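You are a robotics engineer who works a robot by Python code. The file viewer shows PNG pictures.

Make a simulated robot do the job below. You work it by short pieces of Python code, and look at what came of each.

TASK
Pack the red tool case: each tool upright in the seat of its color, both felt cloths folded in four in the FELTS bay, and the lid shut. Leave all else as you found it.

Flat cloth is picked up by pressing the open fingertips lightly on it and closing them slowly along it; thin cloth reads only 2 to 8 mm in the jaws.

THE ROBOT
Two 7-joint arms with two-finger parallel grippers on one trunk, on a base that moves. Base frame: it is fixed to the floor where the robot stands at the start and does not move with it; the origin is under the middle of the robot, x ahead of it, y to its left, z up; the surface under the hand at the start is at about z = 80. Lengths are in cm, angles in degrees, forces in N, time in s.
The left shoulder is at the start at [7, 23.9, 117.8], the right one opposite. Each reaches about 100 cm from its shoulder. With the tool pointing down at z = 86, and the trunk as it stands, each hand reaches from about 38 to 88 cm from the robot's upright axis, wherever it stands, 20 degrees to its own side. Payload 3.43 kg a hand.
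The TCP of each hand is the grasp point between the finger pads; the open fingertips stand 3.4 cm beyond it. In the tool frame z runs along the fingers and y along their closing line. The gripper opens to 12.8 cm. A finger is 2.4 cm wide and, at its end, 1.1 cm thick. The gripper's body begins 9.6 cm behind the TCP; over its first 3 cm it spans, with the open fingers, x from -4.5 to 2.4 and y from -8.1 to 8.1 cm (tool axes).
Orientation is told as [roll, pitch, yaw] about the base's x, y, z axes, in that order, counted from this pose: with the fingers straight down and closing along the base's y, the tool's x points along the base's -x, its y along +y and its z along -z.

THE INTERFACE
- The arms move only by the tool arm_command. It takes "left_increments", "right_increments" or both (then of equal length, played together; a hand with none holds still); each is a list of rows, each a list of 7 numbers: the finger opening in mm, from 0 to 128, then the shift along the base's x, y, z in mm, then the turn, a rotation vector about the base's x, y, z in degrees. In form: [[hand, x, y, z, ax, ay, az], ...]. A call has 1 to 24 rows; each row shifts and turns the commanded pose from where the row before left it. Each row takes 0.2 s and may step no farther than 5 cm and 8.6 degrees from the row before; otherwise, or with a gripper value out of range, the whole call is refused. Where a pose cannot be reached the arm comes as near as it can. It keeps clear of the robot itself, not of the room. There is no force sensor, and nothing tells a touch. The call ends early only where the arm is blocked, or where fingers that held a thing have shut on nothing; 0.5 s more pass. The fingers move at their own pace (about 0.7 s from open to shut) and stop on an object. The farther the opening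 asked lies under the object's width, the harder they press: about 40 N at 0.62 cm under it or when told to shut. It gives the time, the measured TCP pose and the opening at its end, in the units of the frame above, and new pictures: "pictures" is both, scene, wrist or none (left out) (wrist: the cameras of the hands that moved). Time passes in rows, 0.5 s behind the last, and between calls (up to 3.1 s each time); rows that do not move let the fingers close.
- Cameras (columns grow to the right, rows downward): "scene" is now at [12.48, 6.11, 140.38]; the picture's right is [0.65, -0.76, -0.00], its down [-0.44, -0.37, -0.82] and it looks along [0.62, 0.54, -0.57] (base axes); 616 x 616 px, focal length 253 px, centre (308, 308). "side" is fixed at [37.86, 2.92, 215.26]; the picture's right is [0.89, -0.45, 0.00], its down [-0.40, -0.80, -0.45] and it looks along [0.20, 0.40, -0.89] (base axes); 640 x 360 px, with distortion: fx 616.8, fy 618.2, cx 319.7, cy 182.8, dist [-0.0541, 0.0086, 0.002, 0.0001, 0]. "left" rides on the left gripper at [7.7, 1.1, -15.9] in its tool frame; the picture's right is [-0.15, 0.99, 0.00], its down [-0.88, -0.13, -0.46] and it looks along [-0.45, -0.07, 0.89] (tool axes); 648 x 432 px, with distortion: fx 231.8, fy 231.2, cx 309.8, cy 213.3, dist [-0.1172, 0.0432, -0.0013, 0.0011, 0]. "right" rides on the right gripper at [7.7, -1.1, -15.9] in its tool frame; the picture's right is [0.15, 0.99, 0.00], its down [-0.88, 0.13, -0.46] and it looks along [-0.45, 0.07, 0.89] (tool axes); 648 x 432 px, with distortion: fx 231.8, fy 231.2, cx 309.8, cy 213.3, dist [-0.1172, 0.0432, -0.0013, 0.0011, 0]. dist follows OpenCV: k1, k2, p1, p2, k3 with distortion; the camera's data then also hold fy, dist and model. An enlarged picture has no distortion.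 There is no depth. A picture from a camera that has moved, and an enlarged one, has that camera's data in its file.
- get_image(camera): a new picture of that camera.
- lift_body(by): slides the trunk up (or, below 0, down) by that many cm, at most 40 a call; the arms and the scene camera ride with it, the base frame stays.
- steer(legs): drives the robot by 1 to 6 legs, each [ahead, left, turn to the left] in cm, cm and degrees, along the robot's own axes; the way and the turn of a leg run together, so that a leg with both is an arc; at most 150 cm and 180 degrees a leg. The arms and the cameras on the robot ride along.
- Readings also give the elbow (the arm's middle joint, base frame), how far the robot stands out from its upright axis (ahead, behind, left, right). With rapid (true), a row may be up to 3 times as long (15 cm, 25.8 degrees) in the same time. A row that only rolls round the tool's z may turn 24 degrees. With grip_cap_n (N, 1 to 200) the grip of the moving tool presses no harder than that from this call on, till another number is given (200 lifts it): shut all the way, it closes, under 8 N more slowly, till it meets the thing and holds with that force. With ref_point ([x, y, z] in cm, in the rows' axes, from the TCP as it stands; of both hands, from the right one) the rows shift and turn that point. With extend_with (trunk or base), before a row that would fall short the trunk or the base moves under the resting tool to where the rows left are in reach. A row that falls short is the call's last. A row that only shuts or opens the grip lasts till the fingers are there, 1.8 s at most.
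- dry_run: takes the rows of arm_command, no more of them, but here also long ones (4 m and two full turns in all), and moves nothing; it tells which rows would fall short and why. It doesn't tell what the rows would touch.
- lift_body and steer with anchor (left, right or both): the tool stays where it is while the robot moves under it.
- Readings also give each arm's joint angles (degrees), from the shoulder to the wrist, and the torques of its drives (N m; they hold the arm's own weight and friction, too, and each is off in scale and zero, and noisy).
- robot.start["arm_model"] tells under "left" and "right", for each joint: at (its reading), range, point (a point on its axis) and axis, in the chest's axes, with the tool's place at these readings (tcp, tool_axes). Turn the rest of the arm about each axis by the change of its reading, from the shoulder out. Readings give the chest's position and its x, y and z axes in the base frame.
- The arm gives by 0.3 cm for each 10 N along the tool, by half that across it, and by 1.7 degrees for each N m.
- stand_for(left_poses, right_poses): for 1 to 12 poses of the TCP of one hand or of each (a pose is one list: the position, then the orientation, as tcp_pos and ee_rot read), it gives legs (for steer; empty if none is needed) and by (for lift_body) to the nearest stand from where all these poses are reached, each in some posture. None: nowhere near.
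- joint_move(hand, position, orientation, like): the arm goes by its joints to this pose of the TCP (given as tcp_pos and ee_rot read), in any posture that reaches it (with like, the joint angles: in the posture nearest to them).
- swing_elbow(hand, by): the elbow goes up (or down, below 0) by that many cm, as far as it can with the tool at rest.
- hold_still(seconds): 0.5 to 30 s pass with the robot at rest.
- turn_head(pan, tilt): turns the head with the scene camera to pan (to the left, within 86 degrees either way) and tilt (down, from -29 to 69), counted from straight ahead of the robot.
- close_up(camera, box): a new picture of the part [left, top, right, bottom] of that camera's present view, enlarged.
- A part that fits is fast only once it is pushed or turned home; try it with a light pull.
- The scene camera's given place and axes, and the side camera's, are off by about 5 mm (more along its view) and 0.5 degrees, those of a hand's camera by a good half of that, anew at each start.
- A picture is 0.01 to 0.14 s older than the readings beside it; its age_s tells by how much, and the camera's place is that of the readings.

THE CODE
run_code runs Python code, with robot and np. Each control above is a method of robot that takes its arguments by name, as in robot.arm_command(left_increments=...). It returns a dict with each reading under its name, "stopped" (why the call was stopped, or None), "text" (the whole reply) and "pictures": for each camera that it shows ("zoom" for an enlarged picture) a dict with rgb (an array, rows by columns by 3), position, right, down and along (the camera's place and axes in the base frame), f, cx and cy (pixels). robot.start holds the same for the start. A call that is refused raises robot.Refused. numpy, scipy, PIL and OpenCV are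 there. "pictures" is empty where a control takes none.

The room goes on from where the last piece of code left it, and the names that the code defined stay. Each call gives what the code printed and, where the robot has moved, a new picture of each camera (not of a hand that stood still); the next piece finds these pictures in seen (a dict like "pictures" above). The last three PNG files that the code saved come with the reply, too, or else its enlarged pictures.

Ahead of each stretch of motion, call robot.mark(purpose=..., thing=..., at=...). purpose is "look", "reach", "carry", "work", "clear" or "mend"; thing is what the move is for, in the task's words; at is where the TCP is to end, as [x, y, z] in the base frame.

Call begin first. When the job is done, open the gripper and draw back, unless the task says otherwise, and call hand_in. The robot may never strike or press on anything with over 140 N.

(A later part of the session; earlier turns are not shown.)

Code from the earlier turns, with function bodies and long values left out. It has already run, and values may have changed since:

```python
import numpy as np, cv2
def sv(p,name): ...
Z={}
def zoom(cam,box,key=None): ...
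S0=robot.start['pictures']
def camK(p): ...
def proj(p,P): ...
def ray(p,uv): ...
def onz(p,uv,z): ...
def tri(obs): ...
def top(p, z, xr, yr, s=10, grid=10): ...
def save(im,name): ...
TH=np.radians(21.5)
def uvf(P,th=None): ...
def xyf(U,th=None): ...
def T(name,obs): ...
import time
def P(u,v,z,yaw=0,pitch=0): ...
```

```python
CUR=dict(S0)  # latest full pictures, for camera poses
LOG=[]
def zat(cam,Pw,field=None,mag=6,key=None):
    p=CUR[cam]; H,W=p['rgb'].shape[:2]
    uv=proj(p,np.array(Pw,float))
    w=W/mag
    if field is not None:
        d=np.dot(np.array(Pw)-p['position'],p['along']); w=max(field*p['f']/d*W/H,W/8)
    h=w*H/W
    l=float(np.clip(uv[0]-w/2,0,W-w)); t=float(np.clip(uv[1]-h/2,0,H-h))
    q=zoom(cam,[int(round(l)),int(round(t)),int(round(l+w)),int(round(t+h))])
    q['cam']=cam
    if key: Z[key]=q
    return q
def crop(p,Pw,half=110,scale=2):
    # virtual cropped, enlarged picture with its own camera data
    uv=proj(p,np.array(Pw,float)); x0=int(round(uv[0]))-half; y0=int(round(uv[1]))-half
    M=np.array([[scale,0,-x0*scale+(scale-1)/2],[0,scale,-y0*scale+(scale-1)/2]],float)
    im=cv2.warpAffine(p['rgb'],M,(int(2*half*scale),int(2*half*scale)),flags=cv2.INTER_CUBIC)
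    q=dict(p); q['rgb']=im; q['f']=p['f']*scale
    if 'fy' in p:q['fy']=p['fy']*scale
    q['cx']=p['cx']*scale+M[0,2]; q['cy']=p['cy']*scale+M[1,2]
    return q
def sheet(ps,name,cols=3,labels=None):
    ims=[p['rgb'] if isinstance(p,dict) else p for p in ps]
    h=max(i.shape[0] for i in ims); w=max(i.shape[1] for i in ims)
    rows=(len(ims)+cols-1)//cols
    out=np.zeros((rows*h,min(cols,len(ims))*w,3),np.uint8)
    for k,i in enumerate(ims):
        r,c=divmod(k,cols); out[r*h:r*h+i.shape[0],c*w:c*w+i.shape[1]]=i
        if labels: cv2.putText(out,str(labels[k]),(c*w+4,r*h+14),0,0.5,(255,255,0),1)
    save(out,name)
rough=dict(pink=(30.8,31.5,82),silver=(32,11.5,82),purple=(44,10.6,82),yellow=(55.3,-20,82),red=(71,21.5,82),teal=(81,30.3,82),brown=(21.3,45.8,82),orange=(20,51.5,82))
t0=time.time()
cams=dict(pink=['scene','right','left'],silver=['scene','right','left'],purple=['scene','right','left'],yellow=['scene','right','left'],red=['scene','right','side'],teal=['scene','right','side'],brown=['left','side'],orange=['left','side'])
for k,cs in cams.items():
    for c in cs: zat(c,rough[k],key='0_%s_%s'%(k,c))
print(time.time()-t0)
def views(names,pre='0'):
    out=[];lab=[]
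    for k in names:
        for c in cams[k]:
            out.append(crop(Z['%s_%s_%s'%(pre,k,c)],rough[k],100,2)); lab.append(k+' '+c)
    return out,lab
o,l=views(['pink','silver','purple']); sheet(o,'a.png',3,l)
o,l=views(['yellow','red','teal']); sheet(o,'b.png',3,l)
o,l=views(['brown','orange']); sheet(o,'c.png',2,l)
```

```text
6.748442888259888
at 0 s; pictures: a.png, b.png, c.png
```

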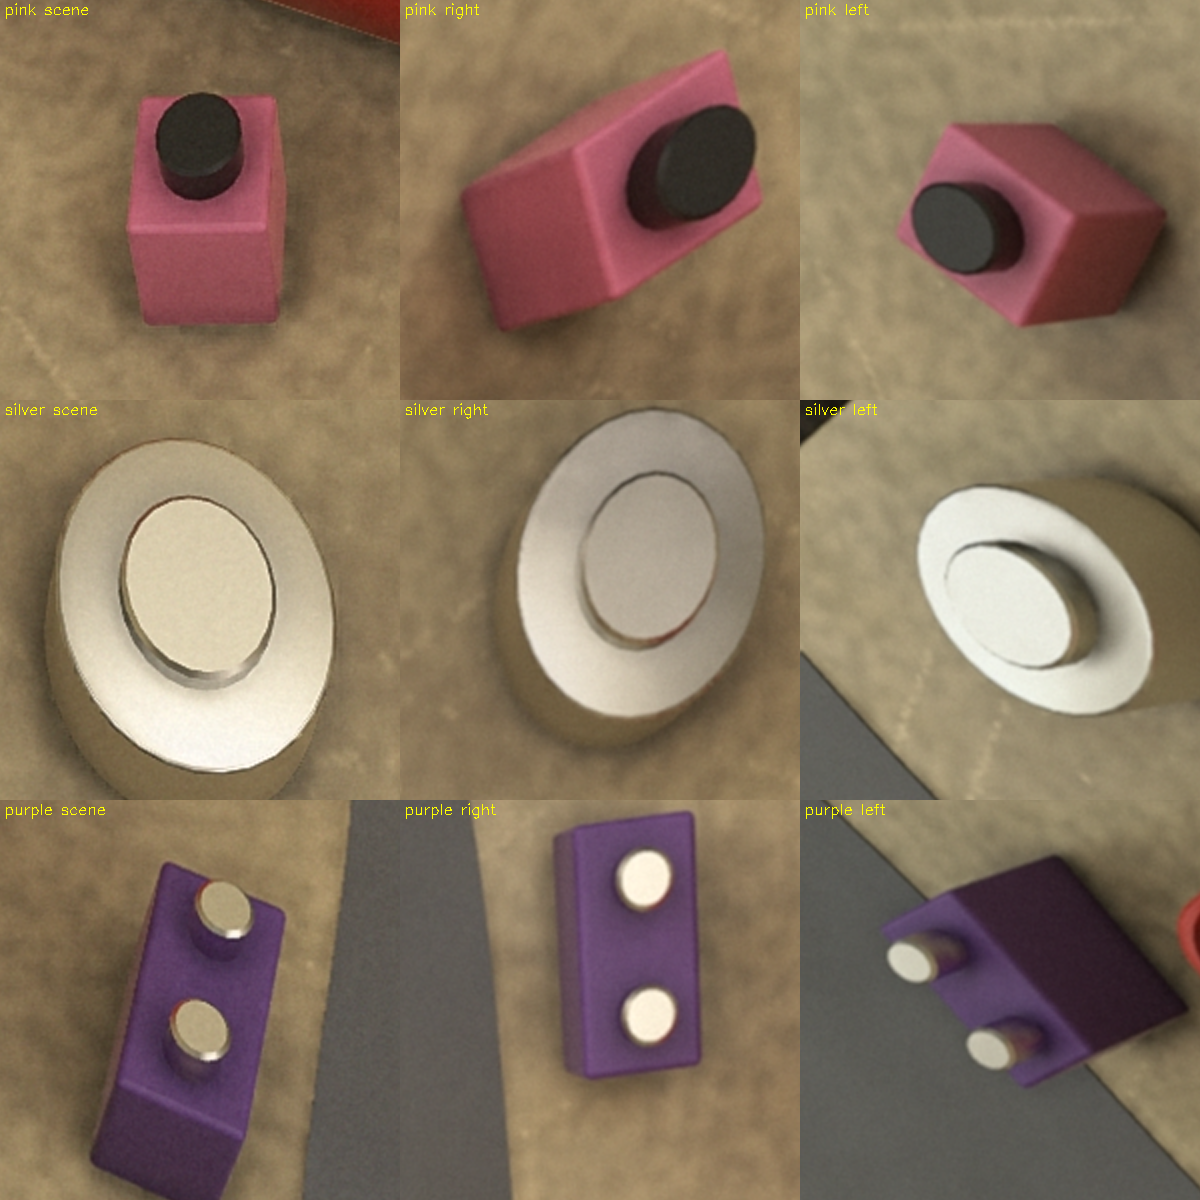

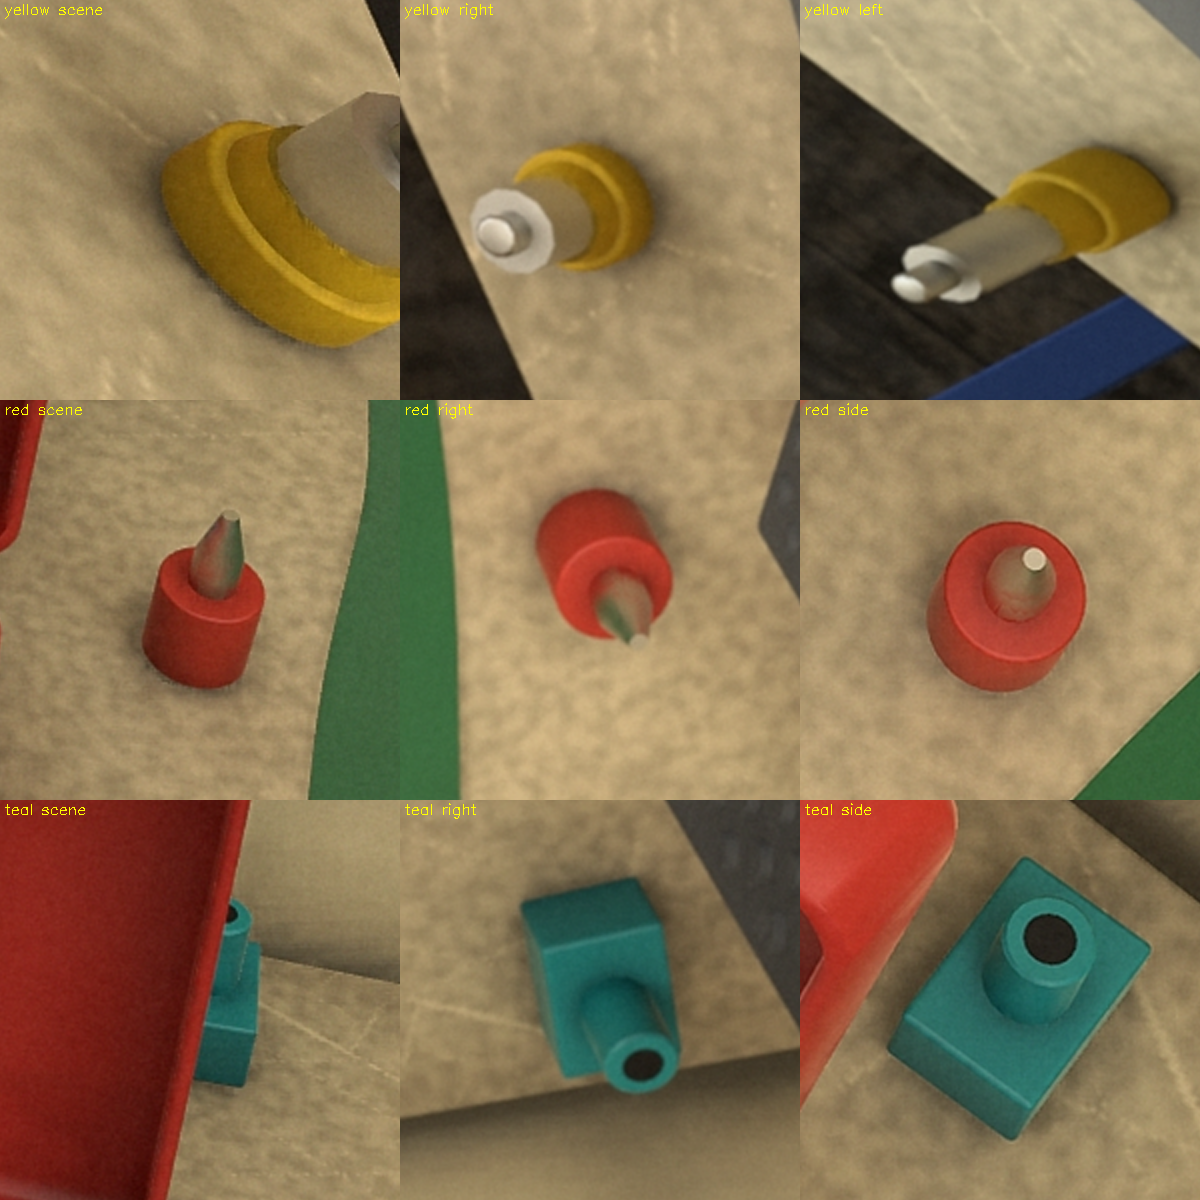

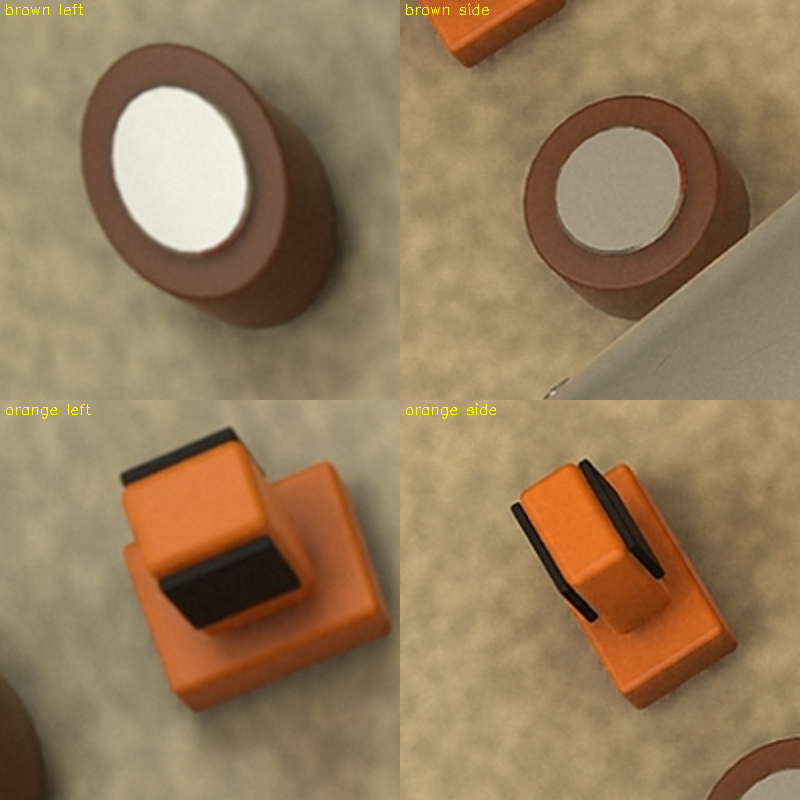

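```python
from scipy.optimize import least_squares
from scipy.spatial.transform import Rotation as Rot
for k,c in [('seats_s','scene'),('seats_r','right'),('seats_l','left'),('t2_s','scene'),('lid_s','scene'),('lid_side','side'),('lid_side2','side'),('gap_r','right'),('gap_l','left'),('gap_s','scene'),('side_l','side'),('side_r','side'),('base_r','right'),('base_l','left'),('base_s','scene')]: Z[k]['cam']=c
for c in S0: S0[c]['cam']=c
CE={c:np.zeros(6) for c in ['scene','side','left','right']}
def cor(p,ce=None):
    if p.get('corrected'): return p
    e=(CE if ce is None else ce)[p['cam']]
    K,d,R,C=camK(p)
    q=dict(p); R2=Rot.from_rotvec(np.radians(e[:3])).as_matrix().T@R
    q['right'],q['down'],q['along']=R2; q['position']=C+R.T@e[3:]; q['corrected']=True
    return q
def V(k,c,pre='0'): return crop(Z['%s_%s_%s'%(pre,k,c)],rough[k],100,2)
OBS={}
def add(name,*o):
    OBS.setdefault(name,[]).extend(o)
s,r,l=V('pink','scene'),V('pink','right'),V('pink','left')
add('pink_top',(s,(199,133)),(r,(306,162)),(l,(153,227)))
add('pink_NR',(s,(266,231)),(r,(179,149)),(l,(96,236)))
add('pink_NL',(s,(128,231)),(r,(325,49)),(l,(150,124)))
add('pink_FL',(s,(141,97)),(r,(362,202)),(l,(274,215)))
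add('pink_FR',(s,(276,96)),(r,(215,297)),(l,(223,325)))
add('pink_bNR',(s,(279,323)),(r,(62,193)))
add('pink_bNL',(s,(144,324)),(l,(256,124)))
add('pink_bFR',(r,(102,331)),(l,(316,311)))
s,r,l=V('silver','scene'),V('silver','right'),V('silver','left')
add('silver_top',(s,(198,185)),(r,(250,157)),(l,(208,205)))
s,r,l=V('purple','scene'),V('purple','right'),V('purple','left')
add('purple_pf',(s,(224,107)),(r,(250,215)),(l,(188,248)))
add('purple_pn',(s,(200,228)),(r,(245,80)),(l,(109,161)))
add('yellow_top',(V('yellow','right'),(97,235)),(V('yellow','left'),(109,288)),(Z['t2_s'],(468,318)))
add('red_top',(V('red','scene'),(230,115)),(V('red','right'),(239,241)),(V('red','side'),(234,159)))
add('teal_top',(V('teal','scene'),(228,113)),(V('teal','right'),(243,266)),(V('teal','side'),(250,139)))
add('brown_top',(V('brown','left'),(180,169)),(V('brown','side'),(219,188)))
add('orange_top',(V('orange','left'),(193,105)),(V('orange','side'),(174,122)))
add('h1r',(Z['gap_s'],(512,292)),(Z['lid_side'],(124,205)),(Z['gap_r'],(6,179)))
add('h1l',(Z['gap_s'],(393,266)),(Z['lid_side'],(64,155)),(Z['gap_r'],(77,166)))
add('h2r',(Z['gap_l'],(266,193)),(Z['gap_r'],(385,103)))
add('h2l',(Z['gap_l'],(326,161)),(Z['gap_r'],(462,88)))
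add('green_FL',(Z['lid_s'],(489,422)),(Z['lid_side'],(518,214)))
add('gray_NL',(Z['base_s'],(434,491)),(Z['base_r'],(422,156)),(Z['base_l'],(182,337)))
def BA(OBS,verbose=True):
    names=list(OBS); cams_=list(CE)
    X0=np.array([tri([(cor(p),uv) for p,uv in OBS[n]])[0] for n in names])
    pr=np.concatenate([[.5]*6 if c in('scene','side') else [.3]*6 for c in cams_])
    pre=[]
    for i,n in enumerate(names):
        for p,uv in OBS[n]:
            K,d,R,C=camK(p); _,v=ray(p,uv); pre.append((i,cams_.index(p['cam']),R,C,R@v))
    def res(x):
        e=x[:24].reshape(4,6); X=x[24:].reshape(-1,3); out=[]
        Rs=[Rot.from_rotvec(np.radians(a[:3])).as_matrix() for a in e]
        for i,c,R,C,v in pre:
            Y=Rs[c].T@(R@(X[i]-C)-e[c,3:]); dist=np.linalg.norm(Y)
            out.append((Y-v*dist)/(0.03+0.0003*dist))
        return np.concatenate([np.ravel(out),x[:24]/pr])
    so=least_squares(res,np.concatenate([np.concatenate([CE[c] for c in cams_]),X0.ravel()]),loss='soft_l1')
    for j,c in enumerate(cams_): CE[c]=so.x[6*j:6*j+6]
    PT={}
    for n in names:
        X,rs=tri([(cor(p),uv) for p,uv in OBS[n]]); PT[n]=X
        if verbose: print(n,X,uvf(X),rs)
    print(CE); return PT
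PT=BA(OBS)
# seats, felts: keep sharp tiles from the start views
seat_uv={}
for i,row in enumerate([['teal','brown','purple','grey'],['pink','orangeR','black','orangeL'],['red','yellow','green','blue']]):
    for j,n in enumerate(row): seat_uv[n]=(50.3+7.4*i,4.2+7.2*j)
for n,(u,v) in seat_uv.items():
    for c in ['scene','right','left']:
        zat(c,xyf([u,v,81]),key='0_seat_%s_%s'%(n,c))
for n in ['red','yellow','pink','orangeR']:
    zat('side',xyf([*seat_uv[n],81]),key='0_seat_%s_side'%n)
```

```text
pink_top [30.98 31.36 84.79] [40.32 17.82 84.79] [0.02, 0.03, 0.0]
pink_NR [30.88 29.62 83.79] [39.59 16.24 83.79] [0.05, 0.05, 0.03]
pink_NL [29.24 31.49 83.78] [38.74 18.58 83.78] [0.03, 0.01, 0.03]
pink_FL [31.09 33.14 83.79] [41.07 19.44 83.79] [0.04, 0.04, 0.01]
pink_FR [32.75 31.28 83.73] [41.94 17.1  83.73] [0.05, 0.04, 0.03]
pink_bNR [30.9  29.58 80.38] [39.59 16.2  80.38] [0.02, 0.02]
pink_bNL [29.26 31.54 80.26] [38.78 18.62 80.26] [0.01, 0.01]
pink_bFR [32.71 31.3  80.26] [41.91 17.14 80.26] [0.02, 0.02]
silver_top [31.83 11.92 83.28] [33.99 -0.58 83.28] [0.02, 0.01, 0.01]
purple_pf [44.33 11.17 84.46] [45.34 -5.85 84.46] [0.01, 0.01, 0.0]
purple_pn [42.22 10.58 84.46] [43.17 -5.63 84.46] [0.02, 0.01, 0.01]
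yellow_top [ 55.89 -20.69  84.94] [ 44.42 -39.73  84.94] [0.01, 0.01, 0.01]
red_top [70.1  21.31 85.66] [73.03 -5.87 85.66] [0.03, 0.03, 0.01]
teal_top [80.37 30.03 85.54] [85.78 -1.52 85.54] [0.07, 0.04, 0.05]
brown_top [20.87 45.57 83.56] [36.12 34.75 83.56] [0.0, 0.0]
orange_top [19.54 51.98 85.72] [37.23 41.2  85.72] [0.02, 0.02]
h1r [62.39 33.71 84.2 ] [70.4  8.5 84.2] [0.05, 0.03, 0.07]
h1l [60.55 38.21 84.29] [70.34 13.36 84.29] [0.06, 0.03, 0.08]
h2r [52.87 57.88 84.02] [70.41 34.47 84.02] [0.02, 0.02]
h2l [51.09 62.46 84.08] [70.42 39.39 84.08] [0.0, 0.0]
green_FL [84.69 22.88 80.9 ] [87.19 -9.75 80.9 ] [0.01, 0.01]
gray_NL [32.01  4.22 80.38] [31.33 -7.8  80.38] [0.11, 0.07, 0.06]
{'scene': array([ 0.09,  0.19,  0.19, -0.17,  0.34,  0.88]), 'side': array([-0.12, -0.3 ,  0.28, -0.  , -0.01, -0.42]), 'left': array([ 0.03, -0.25, -0.03, -0.22,  0.04, -0.33]), 'right': array([-0.08, -0.08, -0.2 ,  0.11,  0.04,  0.24])}
at 0 s; pictures: 085_zoom.png, 086_zoom.png, 087_zoom.png
```

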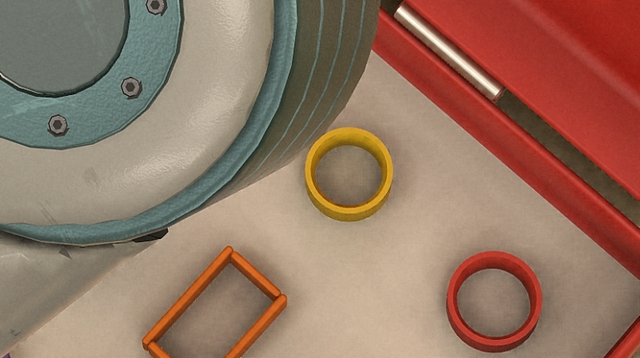

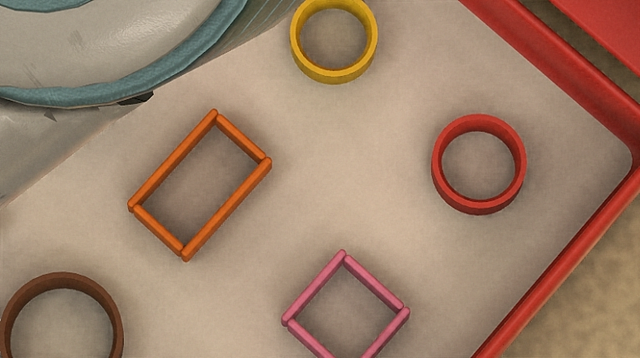

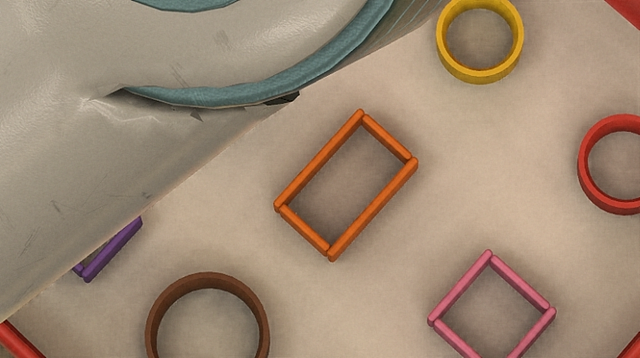

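```python
from scipy.ndimage import map_coordinates, gaussian_filter
# a model: dict with x,y,yaw(deg, base), z (bottom) and 'parts': list of (kind, a, b, z0, z1, dx, dy, hole); names refer to the dict's values
def val(m,k): return m[k] if isinstance(k,str) else (k(m) if callable(k) else k)
def outline(m,part,n=48):
    kind,a,b,z0,z1,dx,dy=[part[0]]+[val(m,k) for k in part[1:7]]
    if kind=='c':
        t=np.arange(n)*2*np.pi/n; N=np.stack([np.cos(t),np.sin(t)],1); Q=N*a/2
    else:
        k=n//4; s=(np.arange(k)+.5)/k*2-1; s=s*0.82
        Q=np.concatenate([np.stack([np.full(k,a/2),s*b/2],1),np.stack([-s*a/2,np.full(k,b/2)],1),np.stack([np.full(k,-a/2),-s*b/2],1),np.stack([s*a/2,np.full(k,-b/2)],1)])
        N=np.repeat(np.array([[1,0],[0,1],[-1,0],[0,-1.]]),k,0)
    Q=Q+[dx,dy]
    return Q,N,z0,z1
def toW(m,Q,z):
    c,s=np.cos(np.radians(m['yaw'])),np.sin(np.radians(m['yaw']))
    Pl=np.column_stack([Q,np.broadcast_to(z,len(Q))])
    if m.get('tx',0) or m.get('ty',0): Pl=Rot.from_rotvec(np.radians([m.get('tx',0),m.get('ty',0),0])).apply(Pl)
    return Pl@np.array([[c,s,0],[-s,c,0],[0,0,1]])+[m['x'],m['y'],m['z']]
def corners(m,part):
    kind,a,b,z0,z1,dx,dy=[part[0]]+[val(m,k) for k in part[1:7]]
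    if kind=='c': return outline(m,part)[0]
    return np.array([[a,b],[-a,b],[-a,-b],[a,-b]])/2+[dx,dy]
def allpts(m):
    Ps=[];Ts=[]
    for part in m['parts']:
        Q,N,z0,z1=outline(m,part); Tn=np.stack([-N[:,1],N[:,0]],1)
        for z in (z0,z1): Ps.append(toW(m,Q,z)); Ts.append(toW(m,Q+0.01*Tn,z))
        # upright edges
        Cq=corners(m,part) if part[0]=='b' else Q
        for f in (0.25,0.5,0.75):
            zz=z0+(z1-z0)*f; Ps.append(toW(m,Cq,zz)); Ts.append(toW(m,Cq,zz+0.01))
    return np.concatenate(Ps),np.concatenate(Ts)
def visible(m,p,tops=False):
    C=np.array(p['position']); vis=[]; hulls=[]
    for part in m['parts']:
        Q,N,z0,z1=outline(m,part); Cq=corners(m,part)
        hulls.append((cv2.convexHull(proj(p,np.concatenate([toW(m,Cq,z0),toW(m,Cq,z1)])).astype(np.float32)),z0,z1,cv2.convexHull(proj(p,toW(m,Cq,z1)).astype(np.float32)),cv2.convexHull(proj(p,toW(m,Cq,z0)).astype(np.float32))))
    def inside(h,uv,mg): return np.array([cv2.pointPolygonTest(h,(float(a),float(b)),True)>mg for a,b in uv])
    for i,part in enumerate(m['parts']):
        Q,N,z0,z1=outline(m,part); hole=len(part)>7 and part[7]
        P0=toW(m,Q,z0);P1=toW(m,Q,z1); Nw=toW(m,Q+N,z0)-P0
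        face=np.sum((C-P0)*Nw,1)/np.linalg.norm(C-P0,axis=1)
        Cq=corners(m,part) if part[0]=='b' else Q
        if hole:
            v0=(face<-0.03)&inside(hulls[i][3],proj(p,P0),2); v1=(face>0.0)&inside(hulls[i][4],proj(p,P1),2); vu=np.zeros(len(Cq),bool)
        else:
            v0=face>0.03; v1=(face<0)|tops
            if part[0]=='b':
                k=len(Q)//4; f=face[k//2::k]; vu=np.sign(f)!=np.sign(np.roll(f,-1))
            else:
                vu=np.zeros(len(Q),bool); idx=np.where(np.sign(face)!=np.sign(np.roll(face,-1)))[0]
                for j in idx: vu[j if abs(face[j])<abs(face[(j+1)%len(Q)]) else (j+1)%len(Q)]=True
        sets=[(v0,P0),(v1,P1)]+[(vu.copy(),toW(m,Cq,z0+(z1-z0)*f)) for f in (.25,.5,.75)]
        for v,Pp in sets:
            v=v.copy()
            if not hole:
                for j,h in enumerate(hulls):
                    pj=m['parts'][j]
                    if j!=i and not(len(pj)>7 and pj[7]) and h[1]>=z1-1e-6: v&=~inside(h[0],proj(p,Pp),-2)
            vis.append(v)
    return np.concatenate(vis)
def lab(p):
    if 'lab' not in p:
        L=cv2.cvtColor(p['rgb'].astype(np.float32)/255,cv2.COLOR_RGB2Lab); L[...,1:]*=1.5
        p['lab']=gaussian_filter(L,(1,1,0))
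    return p['lab']
def edges(m,p,rng_cm,tops=False,thr=1.2):
    Pp,Tt=allpts(m); v=visible(m,p,tops); idx=np.where(v)[0]
    uv=proj(p,Pp[idx]); t=proj(p,Tt[idx])-uv; t/=np.linalg.norm(t,axis=1,keepdims=True)+1e-12; n=np.stack([-t[:,1],t[:,0]],1)
    ppc=p['f']/np.dot(np.array([m['x'],m['y'],m['z']])-p['position'],p['along'])
    R=max(rng_cm*ppc,2.5); ss=np.arange(-R-1,R+1.01,.5); L=lab(p); H,W=L.shape[:2]
    prof=0
    for o in (-1.5,0,1.5):
        S=uv[:,None]+n[:,None]*ss[None,:,None]+t[:,None]*o
        prof=prof+np.stack([map_coordinates(L[...,c],[S[...,1],S[...,0]],order=1,mode='nearest') for c in range(3)],-1)/3
    g=np.linalg.norm(prof[:,4:]-prof[:,:-4],axis=-1)/2; sc=ss[2:-2]
    gw=g*np.exp(-0.5*(sc/R)**2)
    j=np.clip(gw.argmax(1),1,len(sc)-2); ar=np.arange(len(j)); a,b,c=g[ar,j-1],g[ar,j],g[ar,j+1]
    off=sc[j]+0.5*np.clip(0.5*(a-c)/(a-2*b+c-1e-9),-1,1)
    ok=(b>thr)&(b>=a)&(b>=c)&(uv[:,0]>R)&(uv[:,0]<W-R)&(uv[:,1]>R)&(uv[:,1]<H-R)
    if 'mask' in p: ok&=map_coordinates(p['mask'].astype(float),[uv[:,1],uv[:,0]],order=0,mode='nearest')>0.5
    return idx[ok],(uv+n*off[:,None])[ok],n[ok],ppc
def fit(m,pics,free,rngs=(0.3,0.2,0.1,0.06),tops=False,prior=None):
    pics=[cor(p) for p in pics]; m=dict(m); m0=dict(m)
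    for rg in rngs:
        E=[edges(m,p,rg,tops) for p in pics]
        def res(x):
            mm=dict(m); mm.update(zip(free,x)); Pp,_=allpts(mm)
            r=[np.sum((proj(p,Pp[i])-e)*n,1)/ppc/0.02 for p,(i,e,n,ppc) in zip(pics,E) if len(i)]
            r.append([(mm[k]-m0[k])/((prior or {}).get(k,20 if k in('yaw','tx','ty') else 1)) for k in free])
            return np.concatenate(r)
        so=least_squares(res,[m[k] for k in free],loss='cauchy'); m.update(zip(free,map(float,so.x)))
    r=res(so.x)[:-len(free)]*0.02; m['q']=(len(r),round(float(np.median(abs(r))),3),round(float(np.mean(abs(r)<0.03)),2)); return m
def draw(m,p,half=None,scale=2,tops=True,col=(0,255,255)):
    p=cor(p); c=np.array([m['x'],m['y'],m['z']+max(val(m,q[4]) for q in m['parts'])/2])
    if half is None:
        ppc=p['f']/np.dot(c-p['position'],p['along']); half=int(4*ppc); scale=200/half
    q=crop(p,c,half,scale); Pp,_=allpts(m); uv=proj(q,Pp[visible(m,q,tops)]); im=q['rgb'].copy()
    for a,b in uv: cv2.circle(im,(int(round(a*16)),int(round(b*16))),14,col,-1,cv2.LINE_AA,4)
    return im
def desc(m):
    U=uvf([m['x'],m['y'],m['z']]); return 'xyz %.2f %.2f %.2f uv %.2f %.2f yaw %.1f '%(m['x'],m['y'],m['z'],U[0],U[1],m['yaw'])+' '.join('%s=%.2f'%(k,v) for k,v in m.items() if k not in('x','y','z','yaw','parts','q','kind'))+' q'+str(m.get('q'))
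def seatmodel(kind,x,y,a,b=None):
    return dict(x=x,y=y,z=80.9,yaw=21.5,a=a,b=b or a,t=0.25,h=1.2,kind=kind,parts=[(kind,lambda m:m['a']+2*m['t'],lambda m:m['b']+2*m['t'],0,'h',0,0),(kind,'a','b',0,'h',0,0,True)])
spx=dict(blue=((186,128),'c',4.1),green=((289,153),'c',3.3),yellow=((397,181),'c',2.5),red=((510,210),'c',2.7),orangeL=((141,213),'b',4.3,2.4),black=((249,243),'b',3.7,3.7),orangeR=((365,276),'b',4.3,2.4),pink=((487,308),'b',2.8,2.8),grey=((86,312),'c',4.8),purple=((203,347),'b',2.4,4.5),brown=((328,386),'c',3.7),teal=((460,423),'b',3.3,4.3))
SEAT={};ims=[]
for n,d in spx.items():
    X=onz(cor(Z['seats_s']),d[0],82.1); m=seatmodel(d[1],X[0],X[1],*d[2:])
    pics=[Z['0_seat_%s_%s'%(n,c)] for c in ['scene','right','left','side'] if '0_seat_%s_%s'%(n,c) in Z and not(c=='left' and n in('red','yellow','green'))]
    m=fit(m,pics,['x','y','z'],(0.3,0.2))
    m=fit(m,pics,['x','y','z','a','t','h']+(['b','yaw'] if d[1]=='b' else []),(0.2,0.1,0.06)); SEAT[n]=m; print(n,desc(m))
    ims.append(draw(m,pics[0],tops=False))
sheet(ims,'a.png',4)
```

```text
blue xyz 51.28 47.31 80.82 uv 65.05 25.22 yaw 21.5 a=4.15 b=4.10 t=0.32 h=1.23 q(145, 0.004, 0.95)
green xyz 53.90 40.57 80.98 uv 65.02 18.00 yaw 21.5 a=3.46 b=3.30 t=0.15 h=1.42 q(68, 0.017, 0.63)
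yellow xyz 56.44 34.01 81.06 uv 64.98 10.96 yaw 21.5 a=2.58 b=2.50 t=0.23 h=1.36 q(91, 0.013, 0.86)
red xyz 58.97 27.49 81.18 uv 64.94 3.96 yaw 21.5 a=2.78 b=2.70 t=0.31 h=1.05 q(118, 0.008, 0.84)
orangeL xyz 44.41 44.62 80.82 uv 57.68 25.23 yaw 21.5 a=4.32 b=2.47 t=0.18 h=1.34 q(137, 0.007, 0.91)
black xyz 47.06 38.05 80.91 uv 57.73 18.15 yaw 21.5 a=3.67 b=3.77 t=0.27 h=1.04 q(196, 0.007, 0.85)
orangeR xyz 49.58 31.43 80.87 uv 57.65 11.08 yaw 21.5 a=4.24 b=2.44 t=0.21 h=1.32 q(191, 0.005, 0.9)
pink xyz 52.30 24.90 80.91 uv 57.79 4.00 yaw 21.5 a=2.80 b=2.78 t=0.27 h=1.07 q(161, 0.002, 1.0)
grey xyz 37.55 41.89 80.82 uv 50.28 25.21 yaw 21.5 a=4.76 b=4.80 t=0.23 h=1.18 q(126, 0.014, 0.7)
purple xyz 40.13 35.33 80.94 uv 50.29 18.16 yaw 21.4 a=2.44 b=4.42 t=0.22 h=1.15 q(170, 0.007, 0.89)
brown xyz 42.74 28.75 80.93 uv 50.30 11.08 yaw 21.5 a=3.75 b=3.70 t=0.35 h=0.97 q(172, 0.007, 0.85)
teal xyz 45.34 22.15 80.93 uv 50.31 3.99 yaw 21.4 a=3.27 b=4.39 t=0.26 h=1.09 q(179, 0.007, 0.88)
at 0 s; pictures: a.png
```

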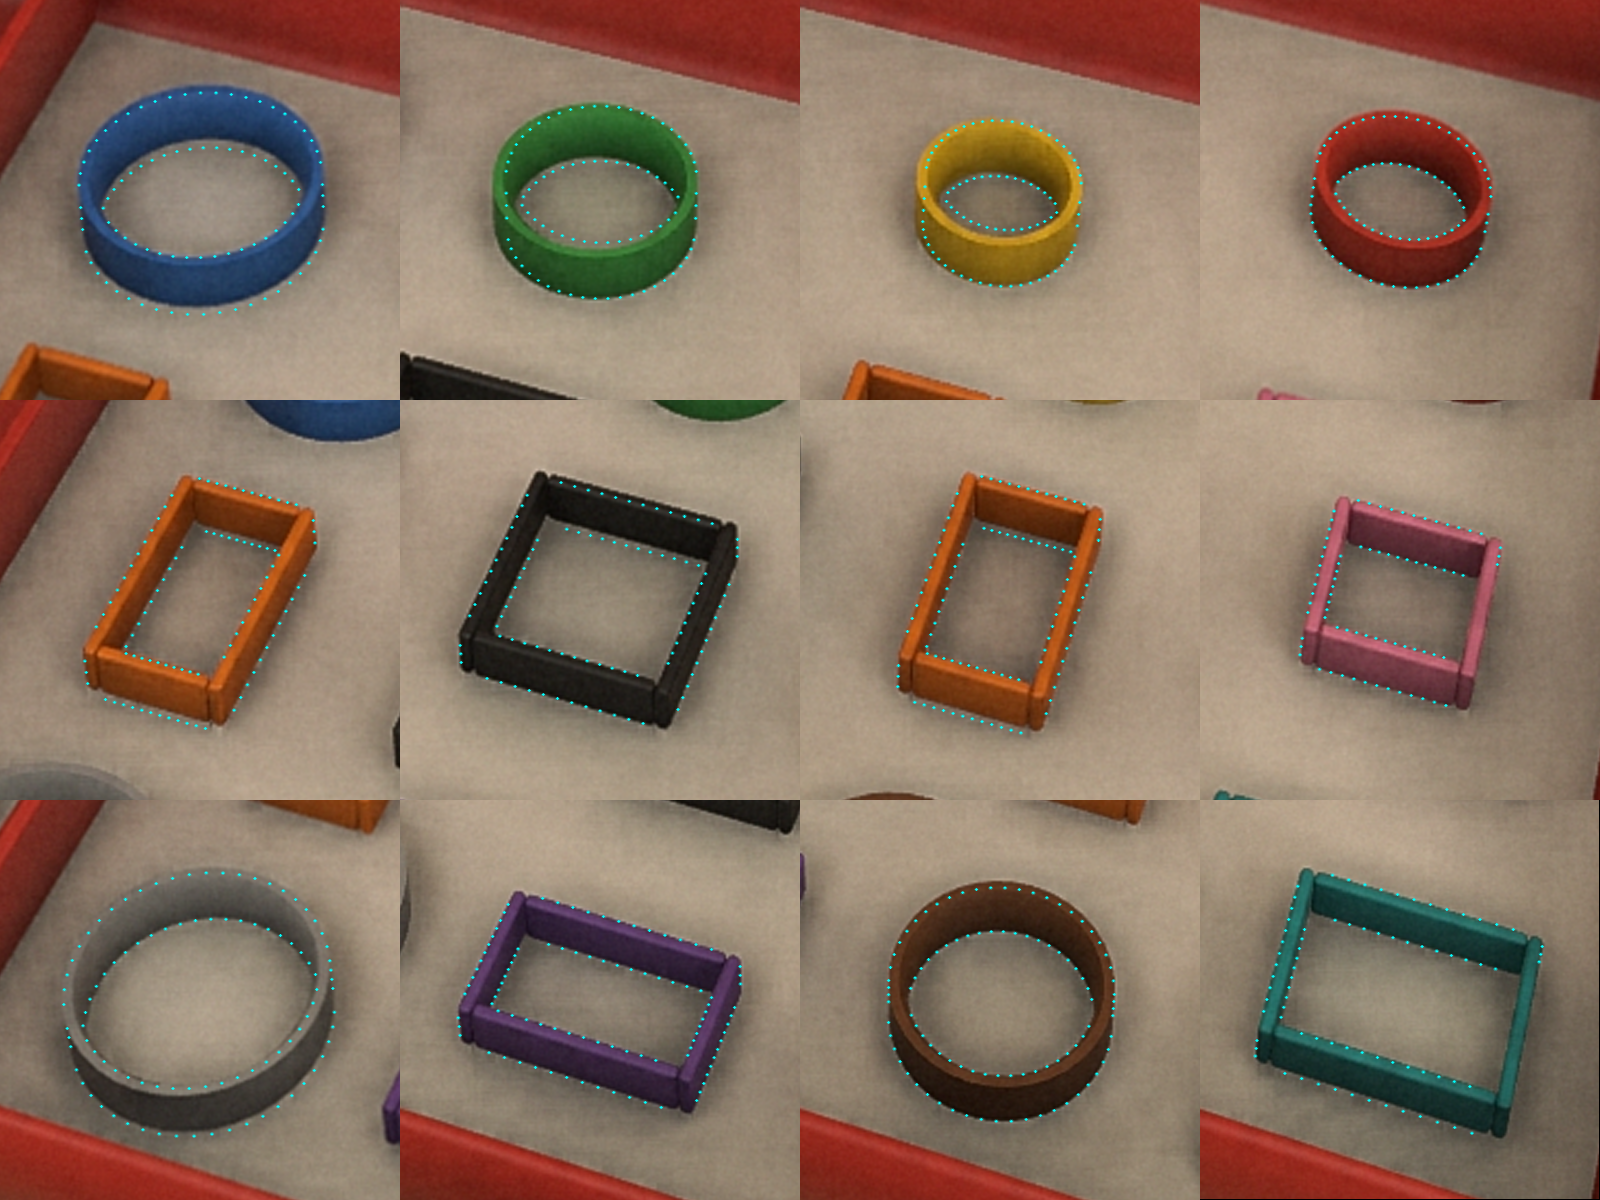

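```python
def obs_from_fit(name,m,p,zrel=0.6,free=('x','y'),rngs=(0.35,0.25,0.12,0.06),tops=False,minq=0.7):
    mm=fit(m,[p],list(free),rngs,tops)
    if mm['q'][2]>=minq and mm['q'][0]>25:
        add(name,(p,tuple(proj(cor(p),np.array([mm['x'],mm['y'],mm['z']+zrel])))))
    return mm
for n,m in SEAT.items():
    m.update(z=80.95,h=1.2,t=0.25,yaw=21.5); OBS.pop('seat_'+n,None); dims=[]
    for c in ['scene','right','left','side']:
        k='0_seat_%s_%s'%(n,c)
        if k in Z and not(c=='left' and n in('red','yellow','green')):
            mm=obs_from_fit('seat_'+n,m,Z[k],free=['x','y','a','t','h']+(['b'] if m['kind']=='b' else [])); dims.append([mm[a] for a in 'abth'])
            print(n,c,desc(mm))
    d=np.median(dims,0); m['a'],m['b']=d[:2]
    if len(OBS.get('seat_'+n,[]))<2: OBS.pop('seat_'+n,None)
PT=BA(OBS)
```

```text
blue scene xyz 51.35 47.37 80.95 uv 65.13 25.25 yaw 21.5 a=4.47 b=4.10 t=0.18 h=1.22 q(61, 0.003, 0.97)
blue right xyz 51.26 47.22 80.95 uv 65.00 25.15 yaw 21.5 a=4.12 b=4.10 t=0.35 h=1.19 q(66, 0.003, 1.0)
blue left xyz 51.25 47.34 80.95 uv 65.03 25.26 yaw 21.5 a=4.13 b=4.10 t=0.34 h=1.19 q(68, 0.003, 0.99)
green scene xyz 53.95 40.77 80.95 uv 65.14 18.16 yaw 21.5 a=3.39 b=3.30 t=0.32 h=1.21 q(69, 0.003, 1.0)
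green right xyz 53.84 40.64 80.95 uv 64.99 18.08 yaw 21.5 a=3.34 b=3.30 t=0.33 h=1.19 q(67, 0.003, 1.0)
yellow scene xyz 56.55 34.18 80.95 uv 65.14 11.07 yaw 21.5 a=2.82 b=2.50 t=0.20 h=1.21 q(63, 0.004, 0.97)
yellow right xyz 56.44 34.10 80.95 uv 65.01 11.05 yaw 21.5 a=2.78 b=2.50 t=0.23 h=1.18 q(60, 0.003, 1.0)
yellow side xyz 56.40 34.14 80.95 uv 64.99 11.09 yaw 21.5 a=2.55 b=2.50 t=0.34 h=1.22 q(69, 0.003, 0.99)
red scene xyz 59.15 27.57 80.95 uv 65.13 3.97 yaw 21.5 a=2.81 b=2.70 t=0.31 h=1.05 q(68, 0.003, 0.94)
red right xyz 59.04 27.52 80.95 uv 65.02 3.96 yaw 21.5 a=2.76 b=2.70 t=0.33 h=1.19 q(64, 0.003, 1.0)
red side xyz 58.95 27.53 80.95 uv 64.94 4.01 yaw 21.5 a=2.78 b=2.70 t=0.33 h=1.23 q(67, 0.007, 1.0)
orangeL scene xyz 44.47 44.66 80.95 uv 57.74 25.26 yaw 21.5 a=4.26 b=2.44 t=0.22 h=1.11 q(90, 0.002, 1.0)
orangeL right xyz 44.41 44.53 80.95 uv 57.64 25.16 yaw 21.5 a=4.21 b=2.41 t=0.23 h=1.10 q(87, 0.003, 1.0)
orangeL left xyz 44.41 44.63 80.95 uv 57.68 25.25 yaw 21.5 a=4.26 b=2.43 t=0.21 h=1.15 q(74, 0.004, 1.0)
black scene xyz 47.08 38.08 80.95 uv 57.76 18.18 yaw 21.5 a=3.82 b=3.80 t=0.25 h=1.07 q(95, 0.003, 1.0)
black right xyz 47.00 37.97 80.95 uv 57.64 18.10 yaw 21.5 a=3.80 b=3.79 t=0.24 h=1.10 q(87, 0.003, 1.0)
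black left xyz 47.02 38.03 80.95 uv 57.69 18.15 yaw 21.5 a=3.73 b=3.75 t=0.30 h=0.95 q(73, 0.002, 0.97)
orangeR scene xyz 49.68 31.49 80.95 uv 57.76 11.09 yaw 21.5 a=4.23 b=2.40 t=0.25 h=1.06 q(95, 0.002, 1.0)
orangeR right xyz 49.58 31.40 80.95 uv 57.64 11.04 yaw 21.5 a=4.22 b=2.43 t=0.22 h=1.13 q(72, 0.003, 1.0)
orangeR left xyz 49.57 31.48 80.95 uv 57.66 11.12 yaw 21.5 a=4.26 b=2.43 t=0.22 h=1.11 q(74, 0.004, 1.0)
orangeR side xyz 49.53 31.47 80.95 uv 57.62 11.13 yaw 21.5 a=4.20 b=2.42 t=0.23 h=1.31 q(84, 0.003, 1.0)
pink scene xyz 52.25 24.86 80.95 uv 57.73 3.98 yaw 21.5 a=2.86 b=2.91 t=0.22 h=1.14 q(65, 0.002, 1.0)
pink right xyz 52.16 24.81 80.95 uv 57.63 3.96 yaw 21.5 a=2.82 b=2.82 t=0.22 h=1.20 q(89, 0.003, 1.0)
pink left xyz 52.14 24.91 80.95 uv 57.64 4.06 yaw 21.5 a=2.90 b=2.84 t=0.21 h=1.16 q(67, 0.003, 1.0)
pink side xyz 52.17 24.91 80.95 uv 57.67 4.05 yaw 21.5 a=3.01 b=2.81 t=0.23 h=1.45 q(62, 0.003, 1.0)
grey scene xyz 37.54 41.90 80.95 uv 50.29 25.22 yaw 21.5 a=4.56 b=4.80 t=0.33 h=1.21 q(72, 0.005, 0.88)
grey right xyz 37.56 41.78 80.95 uv 50.26 25.11 yaw 21.5 a=4.52 b=4.80 t=0.34 h=1.20 q(61, 0.005, 0.97)
grey left xyz 37.55 42.00 80.95 uv 50.33 25.31 yaw 21.5 a=4.58 b=4.80 t=0.10 h=1.30 q(63, 0.004, 0.95)
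purple scene xyz 40.18 35.36 80.95 uv 50.34 18.18 yaw 21.5 a=2.40 b=4.39 t=0.26 h=1.04 q(93, 0.002, 0.99)
purple right xyz 40.13 35.27 80.95 uv 50.26 18.11 yaw 21.5 a=2.40 b=4.38 t=0.25 h=1.09 q(96, 0.002, 1.0)
purple left xyz 40.12 35.37 80.95 uv 50.30 18.21 yaw 21.5 a=2.57 b=4.48 t=0.16 h=1.26 q(80, 0.003, 1.0)
brown scene xyz 42.72 28.73 80.95 uv 50.28 11.07 yaw 21.5 a=3.79 b=3.70 t=0.32 h=1.21 q(76, 0.003, 0.93)
brown right xyz 42.72 28.66 80.95 uv 50.25 11.01 yaw 21.5 a=3.75 b=3.70 t=0.33 h=1.18 q(72, 0.003, 0.93)
brown left xyz 42.73 28.77 80.95 uv 50.30 11.11 yaw 21.5 a=3.73 b=3.70 t=0.35 h=1.17 q(69, 0.003, 0.99)
teal scene xyz 45.37 22.16 80.95 uv 50.33 3.99 yaw 21.5 a=3.20 b=4.41 t=0.27 h=1.05 q(71, 0.002, 1.0)
teal right xyz 45.30 22.12 80.95 uv 50.25 3.98 yaw 21.5 a=3.18 b=4.38 t=0.26 h=1.08 q(94, 0.001, 1.0)
teal left xyz 45.28 22.21 80.95 uv 50.27 4.07 yaw 21.5 a=3.41 b=4.51 t=0.14 h=1.26 q(84, 0.004, 1.0)
pink_top [31.01 31.38 84.8 ] [40.35 17.83 84.8 ] [0.01, 0.01, 0.0]
pink_NR [30.9  29.65 83.8 ] [39.62 16.26 83.8 ] [0.06, 0.06, 0.03]
pink_NL [29.27 31.51 83.79] [38.78 18.59 83.79] [0.03, 0.01, 0.03]
pink_FL [31.11 33.16 83.8 ] [41.1  19.45 83.8 ] [0.02, 0.02, 0.01]
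pink_FR [32.77 31.3  83.74] [41.97 17.11 83.74] [0.04, 0.03, 0.02]
pink_bNR [30.92 29.62 80.37] [39.62 16.22 80.37] [0.04, 0.04]
pink_bNL [29.28 31.55 80.25] [38.81 18.62 80.25] [0.01, 0.01]
pink_bFR [32.74 31.34 80.29] [41.95 17.15 80.29] [0.02, 0.02]
silver_top [31.86 11.97 83.3 ] [34.03 -0.54 83.3 ] [0.02, 0.01, 0.01]
purple_pf [44.33 11.21 84.48] [45.36 -5.81 84.48] [0.02, 0.02, 0.01]
purple_pn [42.23 10.63 84.48] [43.19 -5.59 84.48] [0.03, 0.02, 0.02]
yellow_top [ 55.85 -20.57  85.  ] [ 44.43 -39.61  85.  ] [0.01, 0.01, 0.01]
red_top [70.22 21.38 85.41] [73.17 -5.84 85.41] [0.03, 0.01, 0.02]
teal_top [80.53 30.14 85.25] [85.97 -1.47 85.25] [0.09, 0.05, 0.04]
brown_top [20.87 45.54 83.43] [36.11 34.72 83.43] [0.0, 0.0]
orange_top [19.53 51.96 85.58] [37.21 41.18 85.58] [0.02, 0.02]
h1r [62.45 33.78 84.01] [70.49  8.54 84.01] [0.02, 0.01, 0.03]
h1l [60.6  38.28 84.12] [70.42 13.41 84.12] [0.09, 0.05, 0.13]
h2r [52.9  57.87 84.06] [70.43 34.46 84.06] [0.02, 0.02]
h2l [51.12 62.45 84.13] [70.45 39.37 84.13] [0.0, 0.0]
green_FL [84.91 22.98 80.53] [87.42 -9.74 80.53] [0.0, 0.0]
gray_NL [32.04  4.28 80.39] [31.38 -7.76 80.39] [0.11, 0.07, 0.06]
seat_blue [51.3  47.31 81.49] [65.07 25.22 81.49] [0.0, 0.01, 0.0]
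seat_green [53.87 40.7  81.52] [65.04 18.13 81.52] [0.01, 0.01]
seat_yellow [56.45 34.13 81.56] [65.03 11.07 81.56] [0.0, 0.01, 0.01]
seat_red [59.02 27.53 81.59] [65.    3.98 81.59] [0.01, 0.02, 0.02]
seat_orangeL [44.44 44.61 81.51] [57.7  25.22 81.51] [0.01, 0.01, 0.01]
seat_black [47.03 38.02 81.55] [57.69 18.14 81.55] [0.02, 0.02, 0.02]
seat_orangeR [49.6  31.46 81.54] [57.68 11.09 81.54] [0.03, 0.02, 0.01, 0.02]
seat_pink [52.2  24.88 81.51] [57.69  4.01 81.51] [0.02, 0.03, 0.02, 0.04]
seat_grey [37.58 41.94 81.4 ] [50.34 25.25 81.4 ] [0.01, 0.02, 0.01]
seat_purple [40.16 35.35 81.51] [50.32 18.17 81.51] [0.02, 0.02, 0.01]
seat_brown [42.74 28.74 81.49] [50.3  11.07 81.49] [0.02, 0.01, 0.02]
seat_teal [45.32 22.18 81.52] [50.3   4.02 81.52] [0.03, 0.02, 0.02]
{'scene': array([-0.12,  0.2 ,  0.19, -0.2 ,  0.18,  1.12]), 'side': array([-0.12, -0.28,  0.16, -0.06, -0.02, -0.45]), 'left': array([-0.04, -0.22,  0.01, -0.26,  0.01, -0.34]), 'right': array([-0.04, -0.02, -0.13,  0.08,  0.05,  0.32])}
at 0 s; pictures: none, as the robot has not moved
```

```python
ZT=80.25
sd=dict(blue=(4.12,4.12),green=(3.35,3.35),yellow=(2.55,2.55),red=(2.77,2.77),grey=(4.55,4.55),brown=(3.75,3.75),orangeL=(4.23,2.42),orangeR=(4.23,2.42),black=(3.8,3.8),pink=(2.83,2.83),purple=(2.4,4.4),teal=(3.2,4.4))
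def upd_seats():
    for n,m in SEAT.items():
        X=PT['seat_'+n]; m.update(x=X[0],y=X[1],z=X[2]-0.6,a=sd[n][0],b=sd[n][1],t=0.33 if m['kind']=='c' else 0.25,h=1.2 if m['kind']=='c' else 1.1)
upd_seats()
def mk(X,yaw,parts,**k): return dict(x=float(X[0]),y=float(X[1]),z=ZT,yaw=yaw,parts=parts,**k)
TOOL={}
TOOL['pink']=mk(PT['pink_top'],41.5,[('b','a','b',0,'h',0,0),('c','d',0,'h','H',0,0)],a=2.45,b=2.45,h=3.55,d=1.5,H=4.55)
TOOL['silver']=mk(PT['silver_top'],0,[('c','a',0,0,'h',0,0),('c','d',0,'h','H',0,0)],a=4.2,h=2.45,d=2.2,H=3.05)
TOOL['purple']=mk((PT['purple_pf']+PT['purple_pn'])/2,15.5,[('b','a','b',0,'h',0,0),('c','d',0,'h','H',1.09,0),('c','d',0,'h','H',-1.09,0)],a=4.0,b=2.0,h=3.0,d=0.9,H=4.2)
TOOL['yellow']=mk(PT['yellow_top'],0,[('c','a',0,0,'h',0,0),('c','d',0,2.2,'H',0,0)],a=2.2,h=1.4,d=1.4,H=4.0)
TOOL['red']=mk(PT['red_top'],0,[('c','a',0,0,'h',0,0),('c','d',0,'h','H',0,0)],a=2.4,h=2.4,d=1.0,H=3.8)
TOOL['teal']=mk(PT['teal_top']-np.array([0.4,0.2,0]),28,[('b','a','b',0,'h',0,0),('c','d',0,'h','H','e',0)],a=4.0,b=2.8,h=2.6,d=1.6,H=5.0,e=0.4)
TOOL['brown']=mk(PT['brown_top'],0,[('c','a',0,0,'h',0,0),('c','d',0,'h','H',0,0)],a=3.4,h=3.0,d=2.2,H=3.2)
TOOL['orange']=mk(PT['orange_top'],-80,[('b','a','b',0,'h',0,0),('b','c','d','h','H','e',0)],a=3.8,b=2.0,h=1.2,c=1.8,d=1.2,H=5.35,e=0.)
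ims=[]
for n,m in TOOL.items():
    for c in cams[n]: ims.append(draw(m,Z['0_%s_%s'%(n,c)]))
sheet(ims[:12],'a.png',4); sheet(ims[12:],'b.png',4)
```

```text
at 0 s; pictures: a.png, b.png
```

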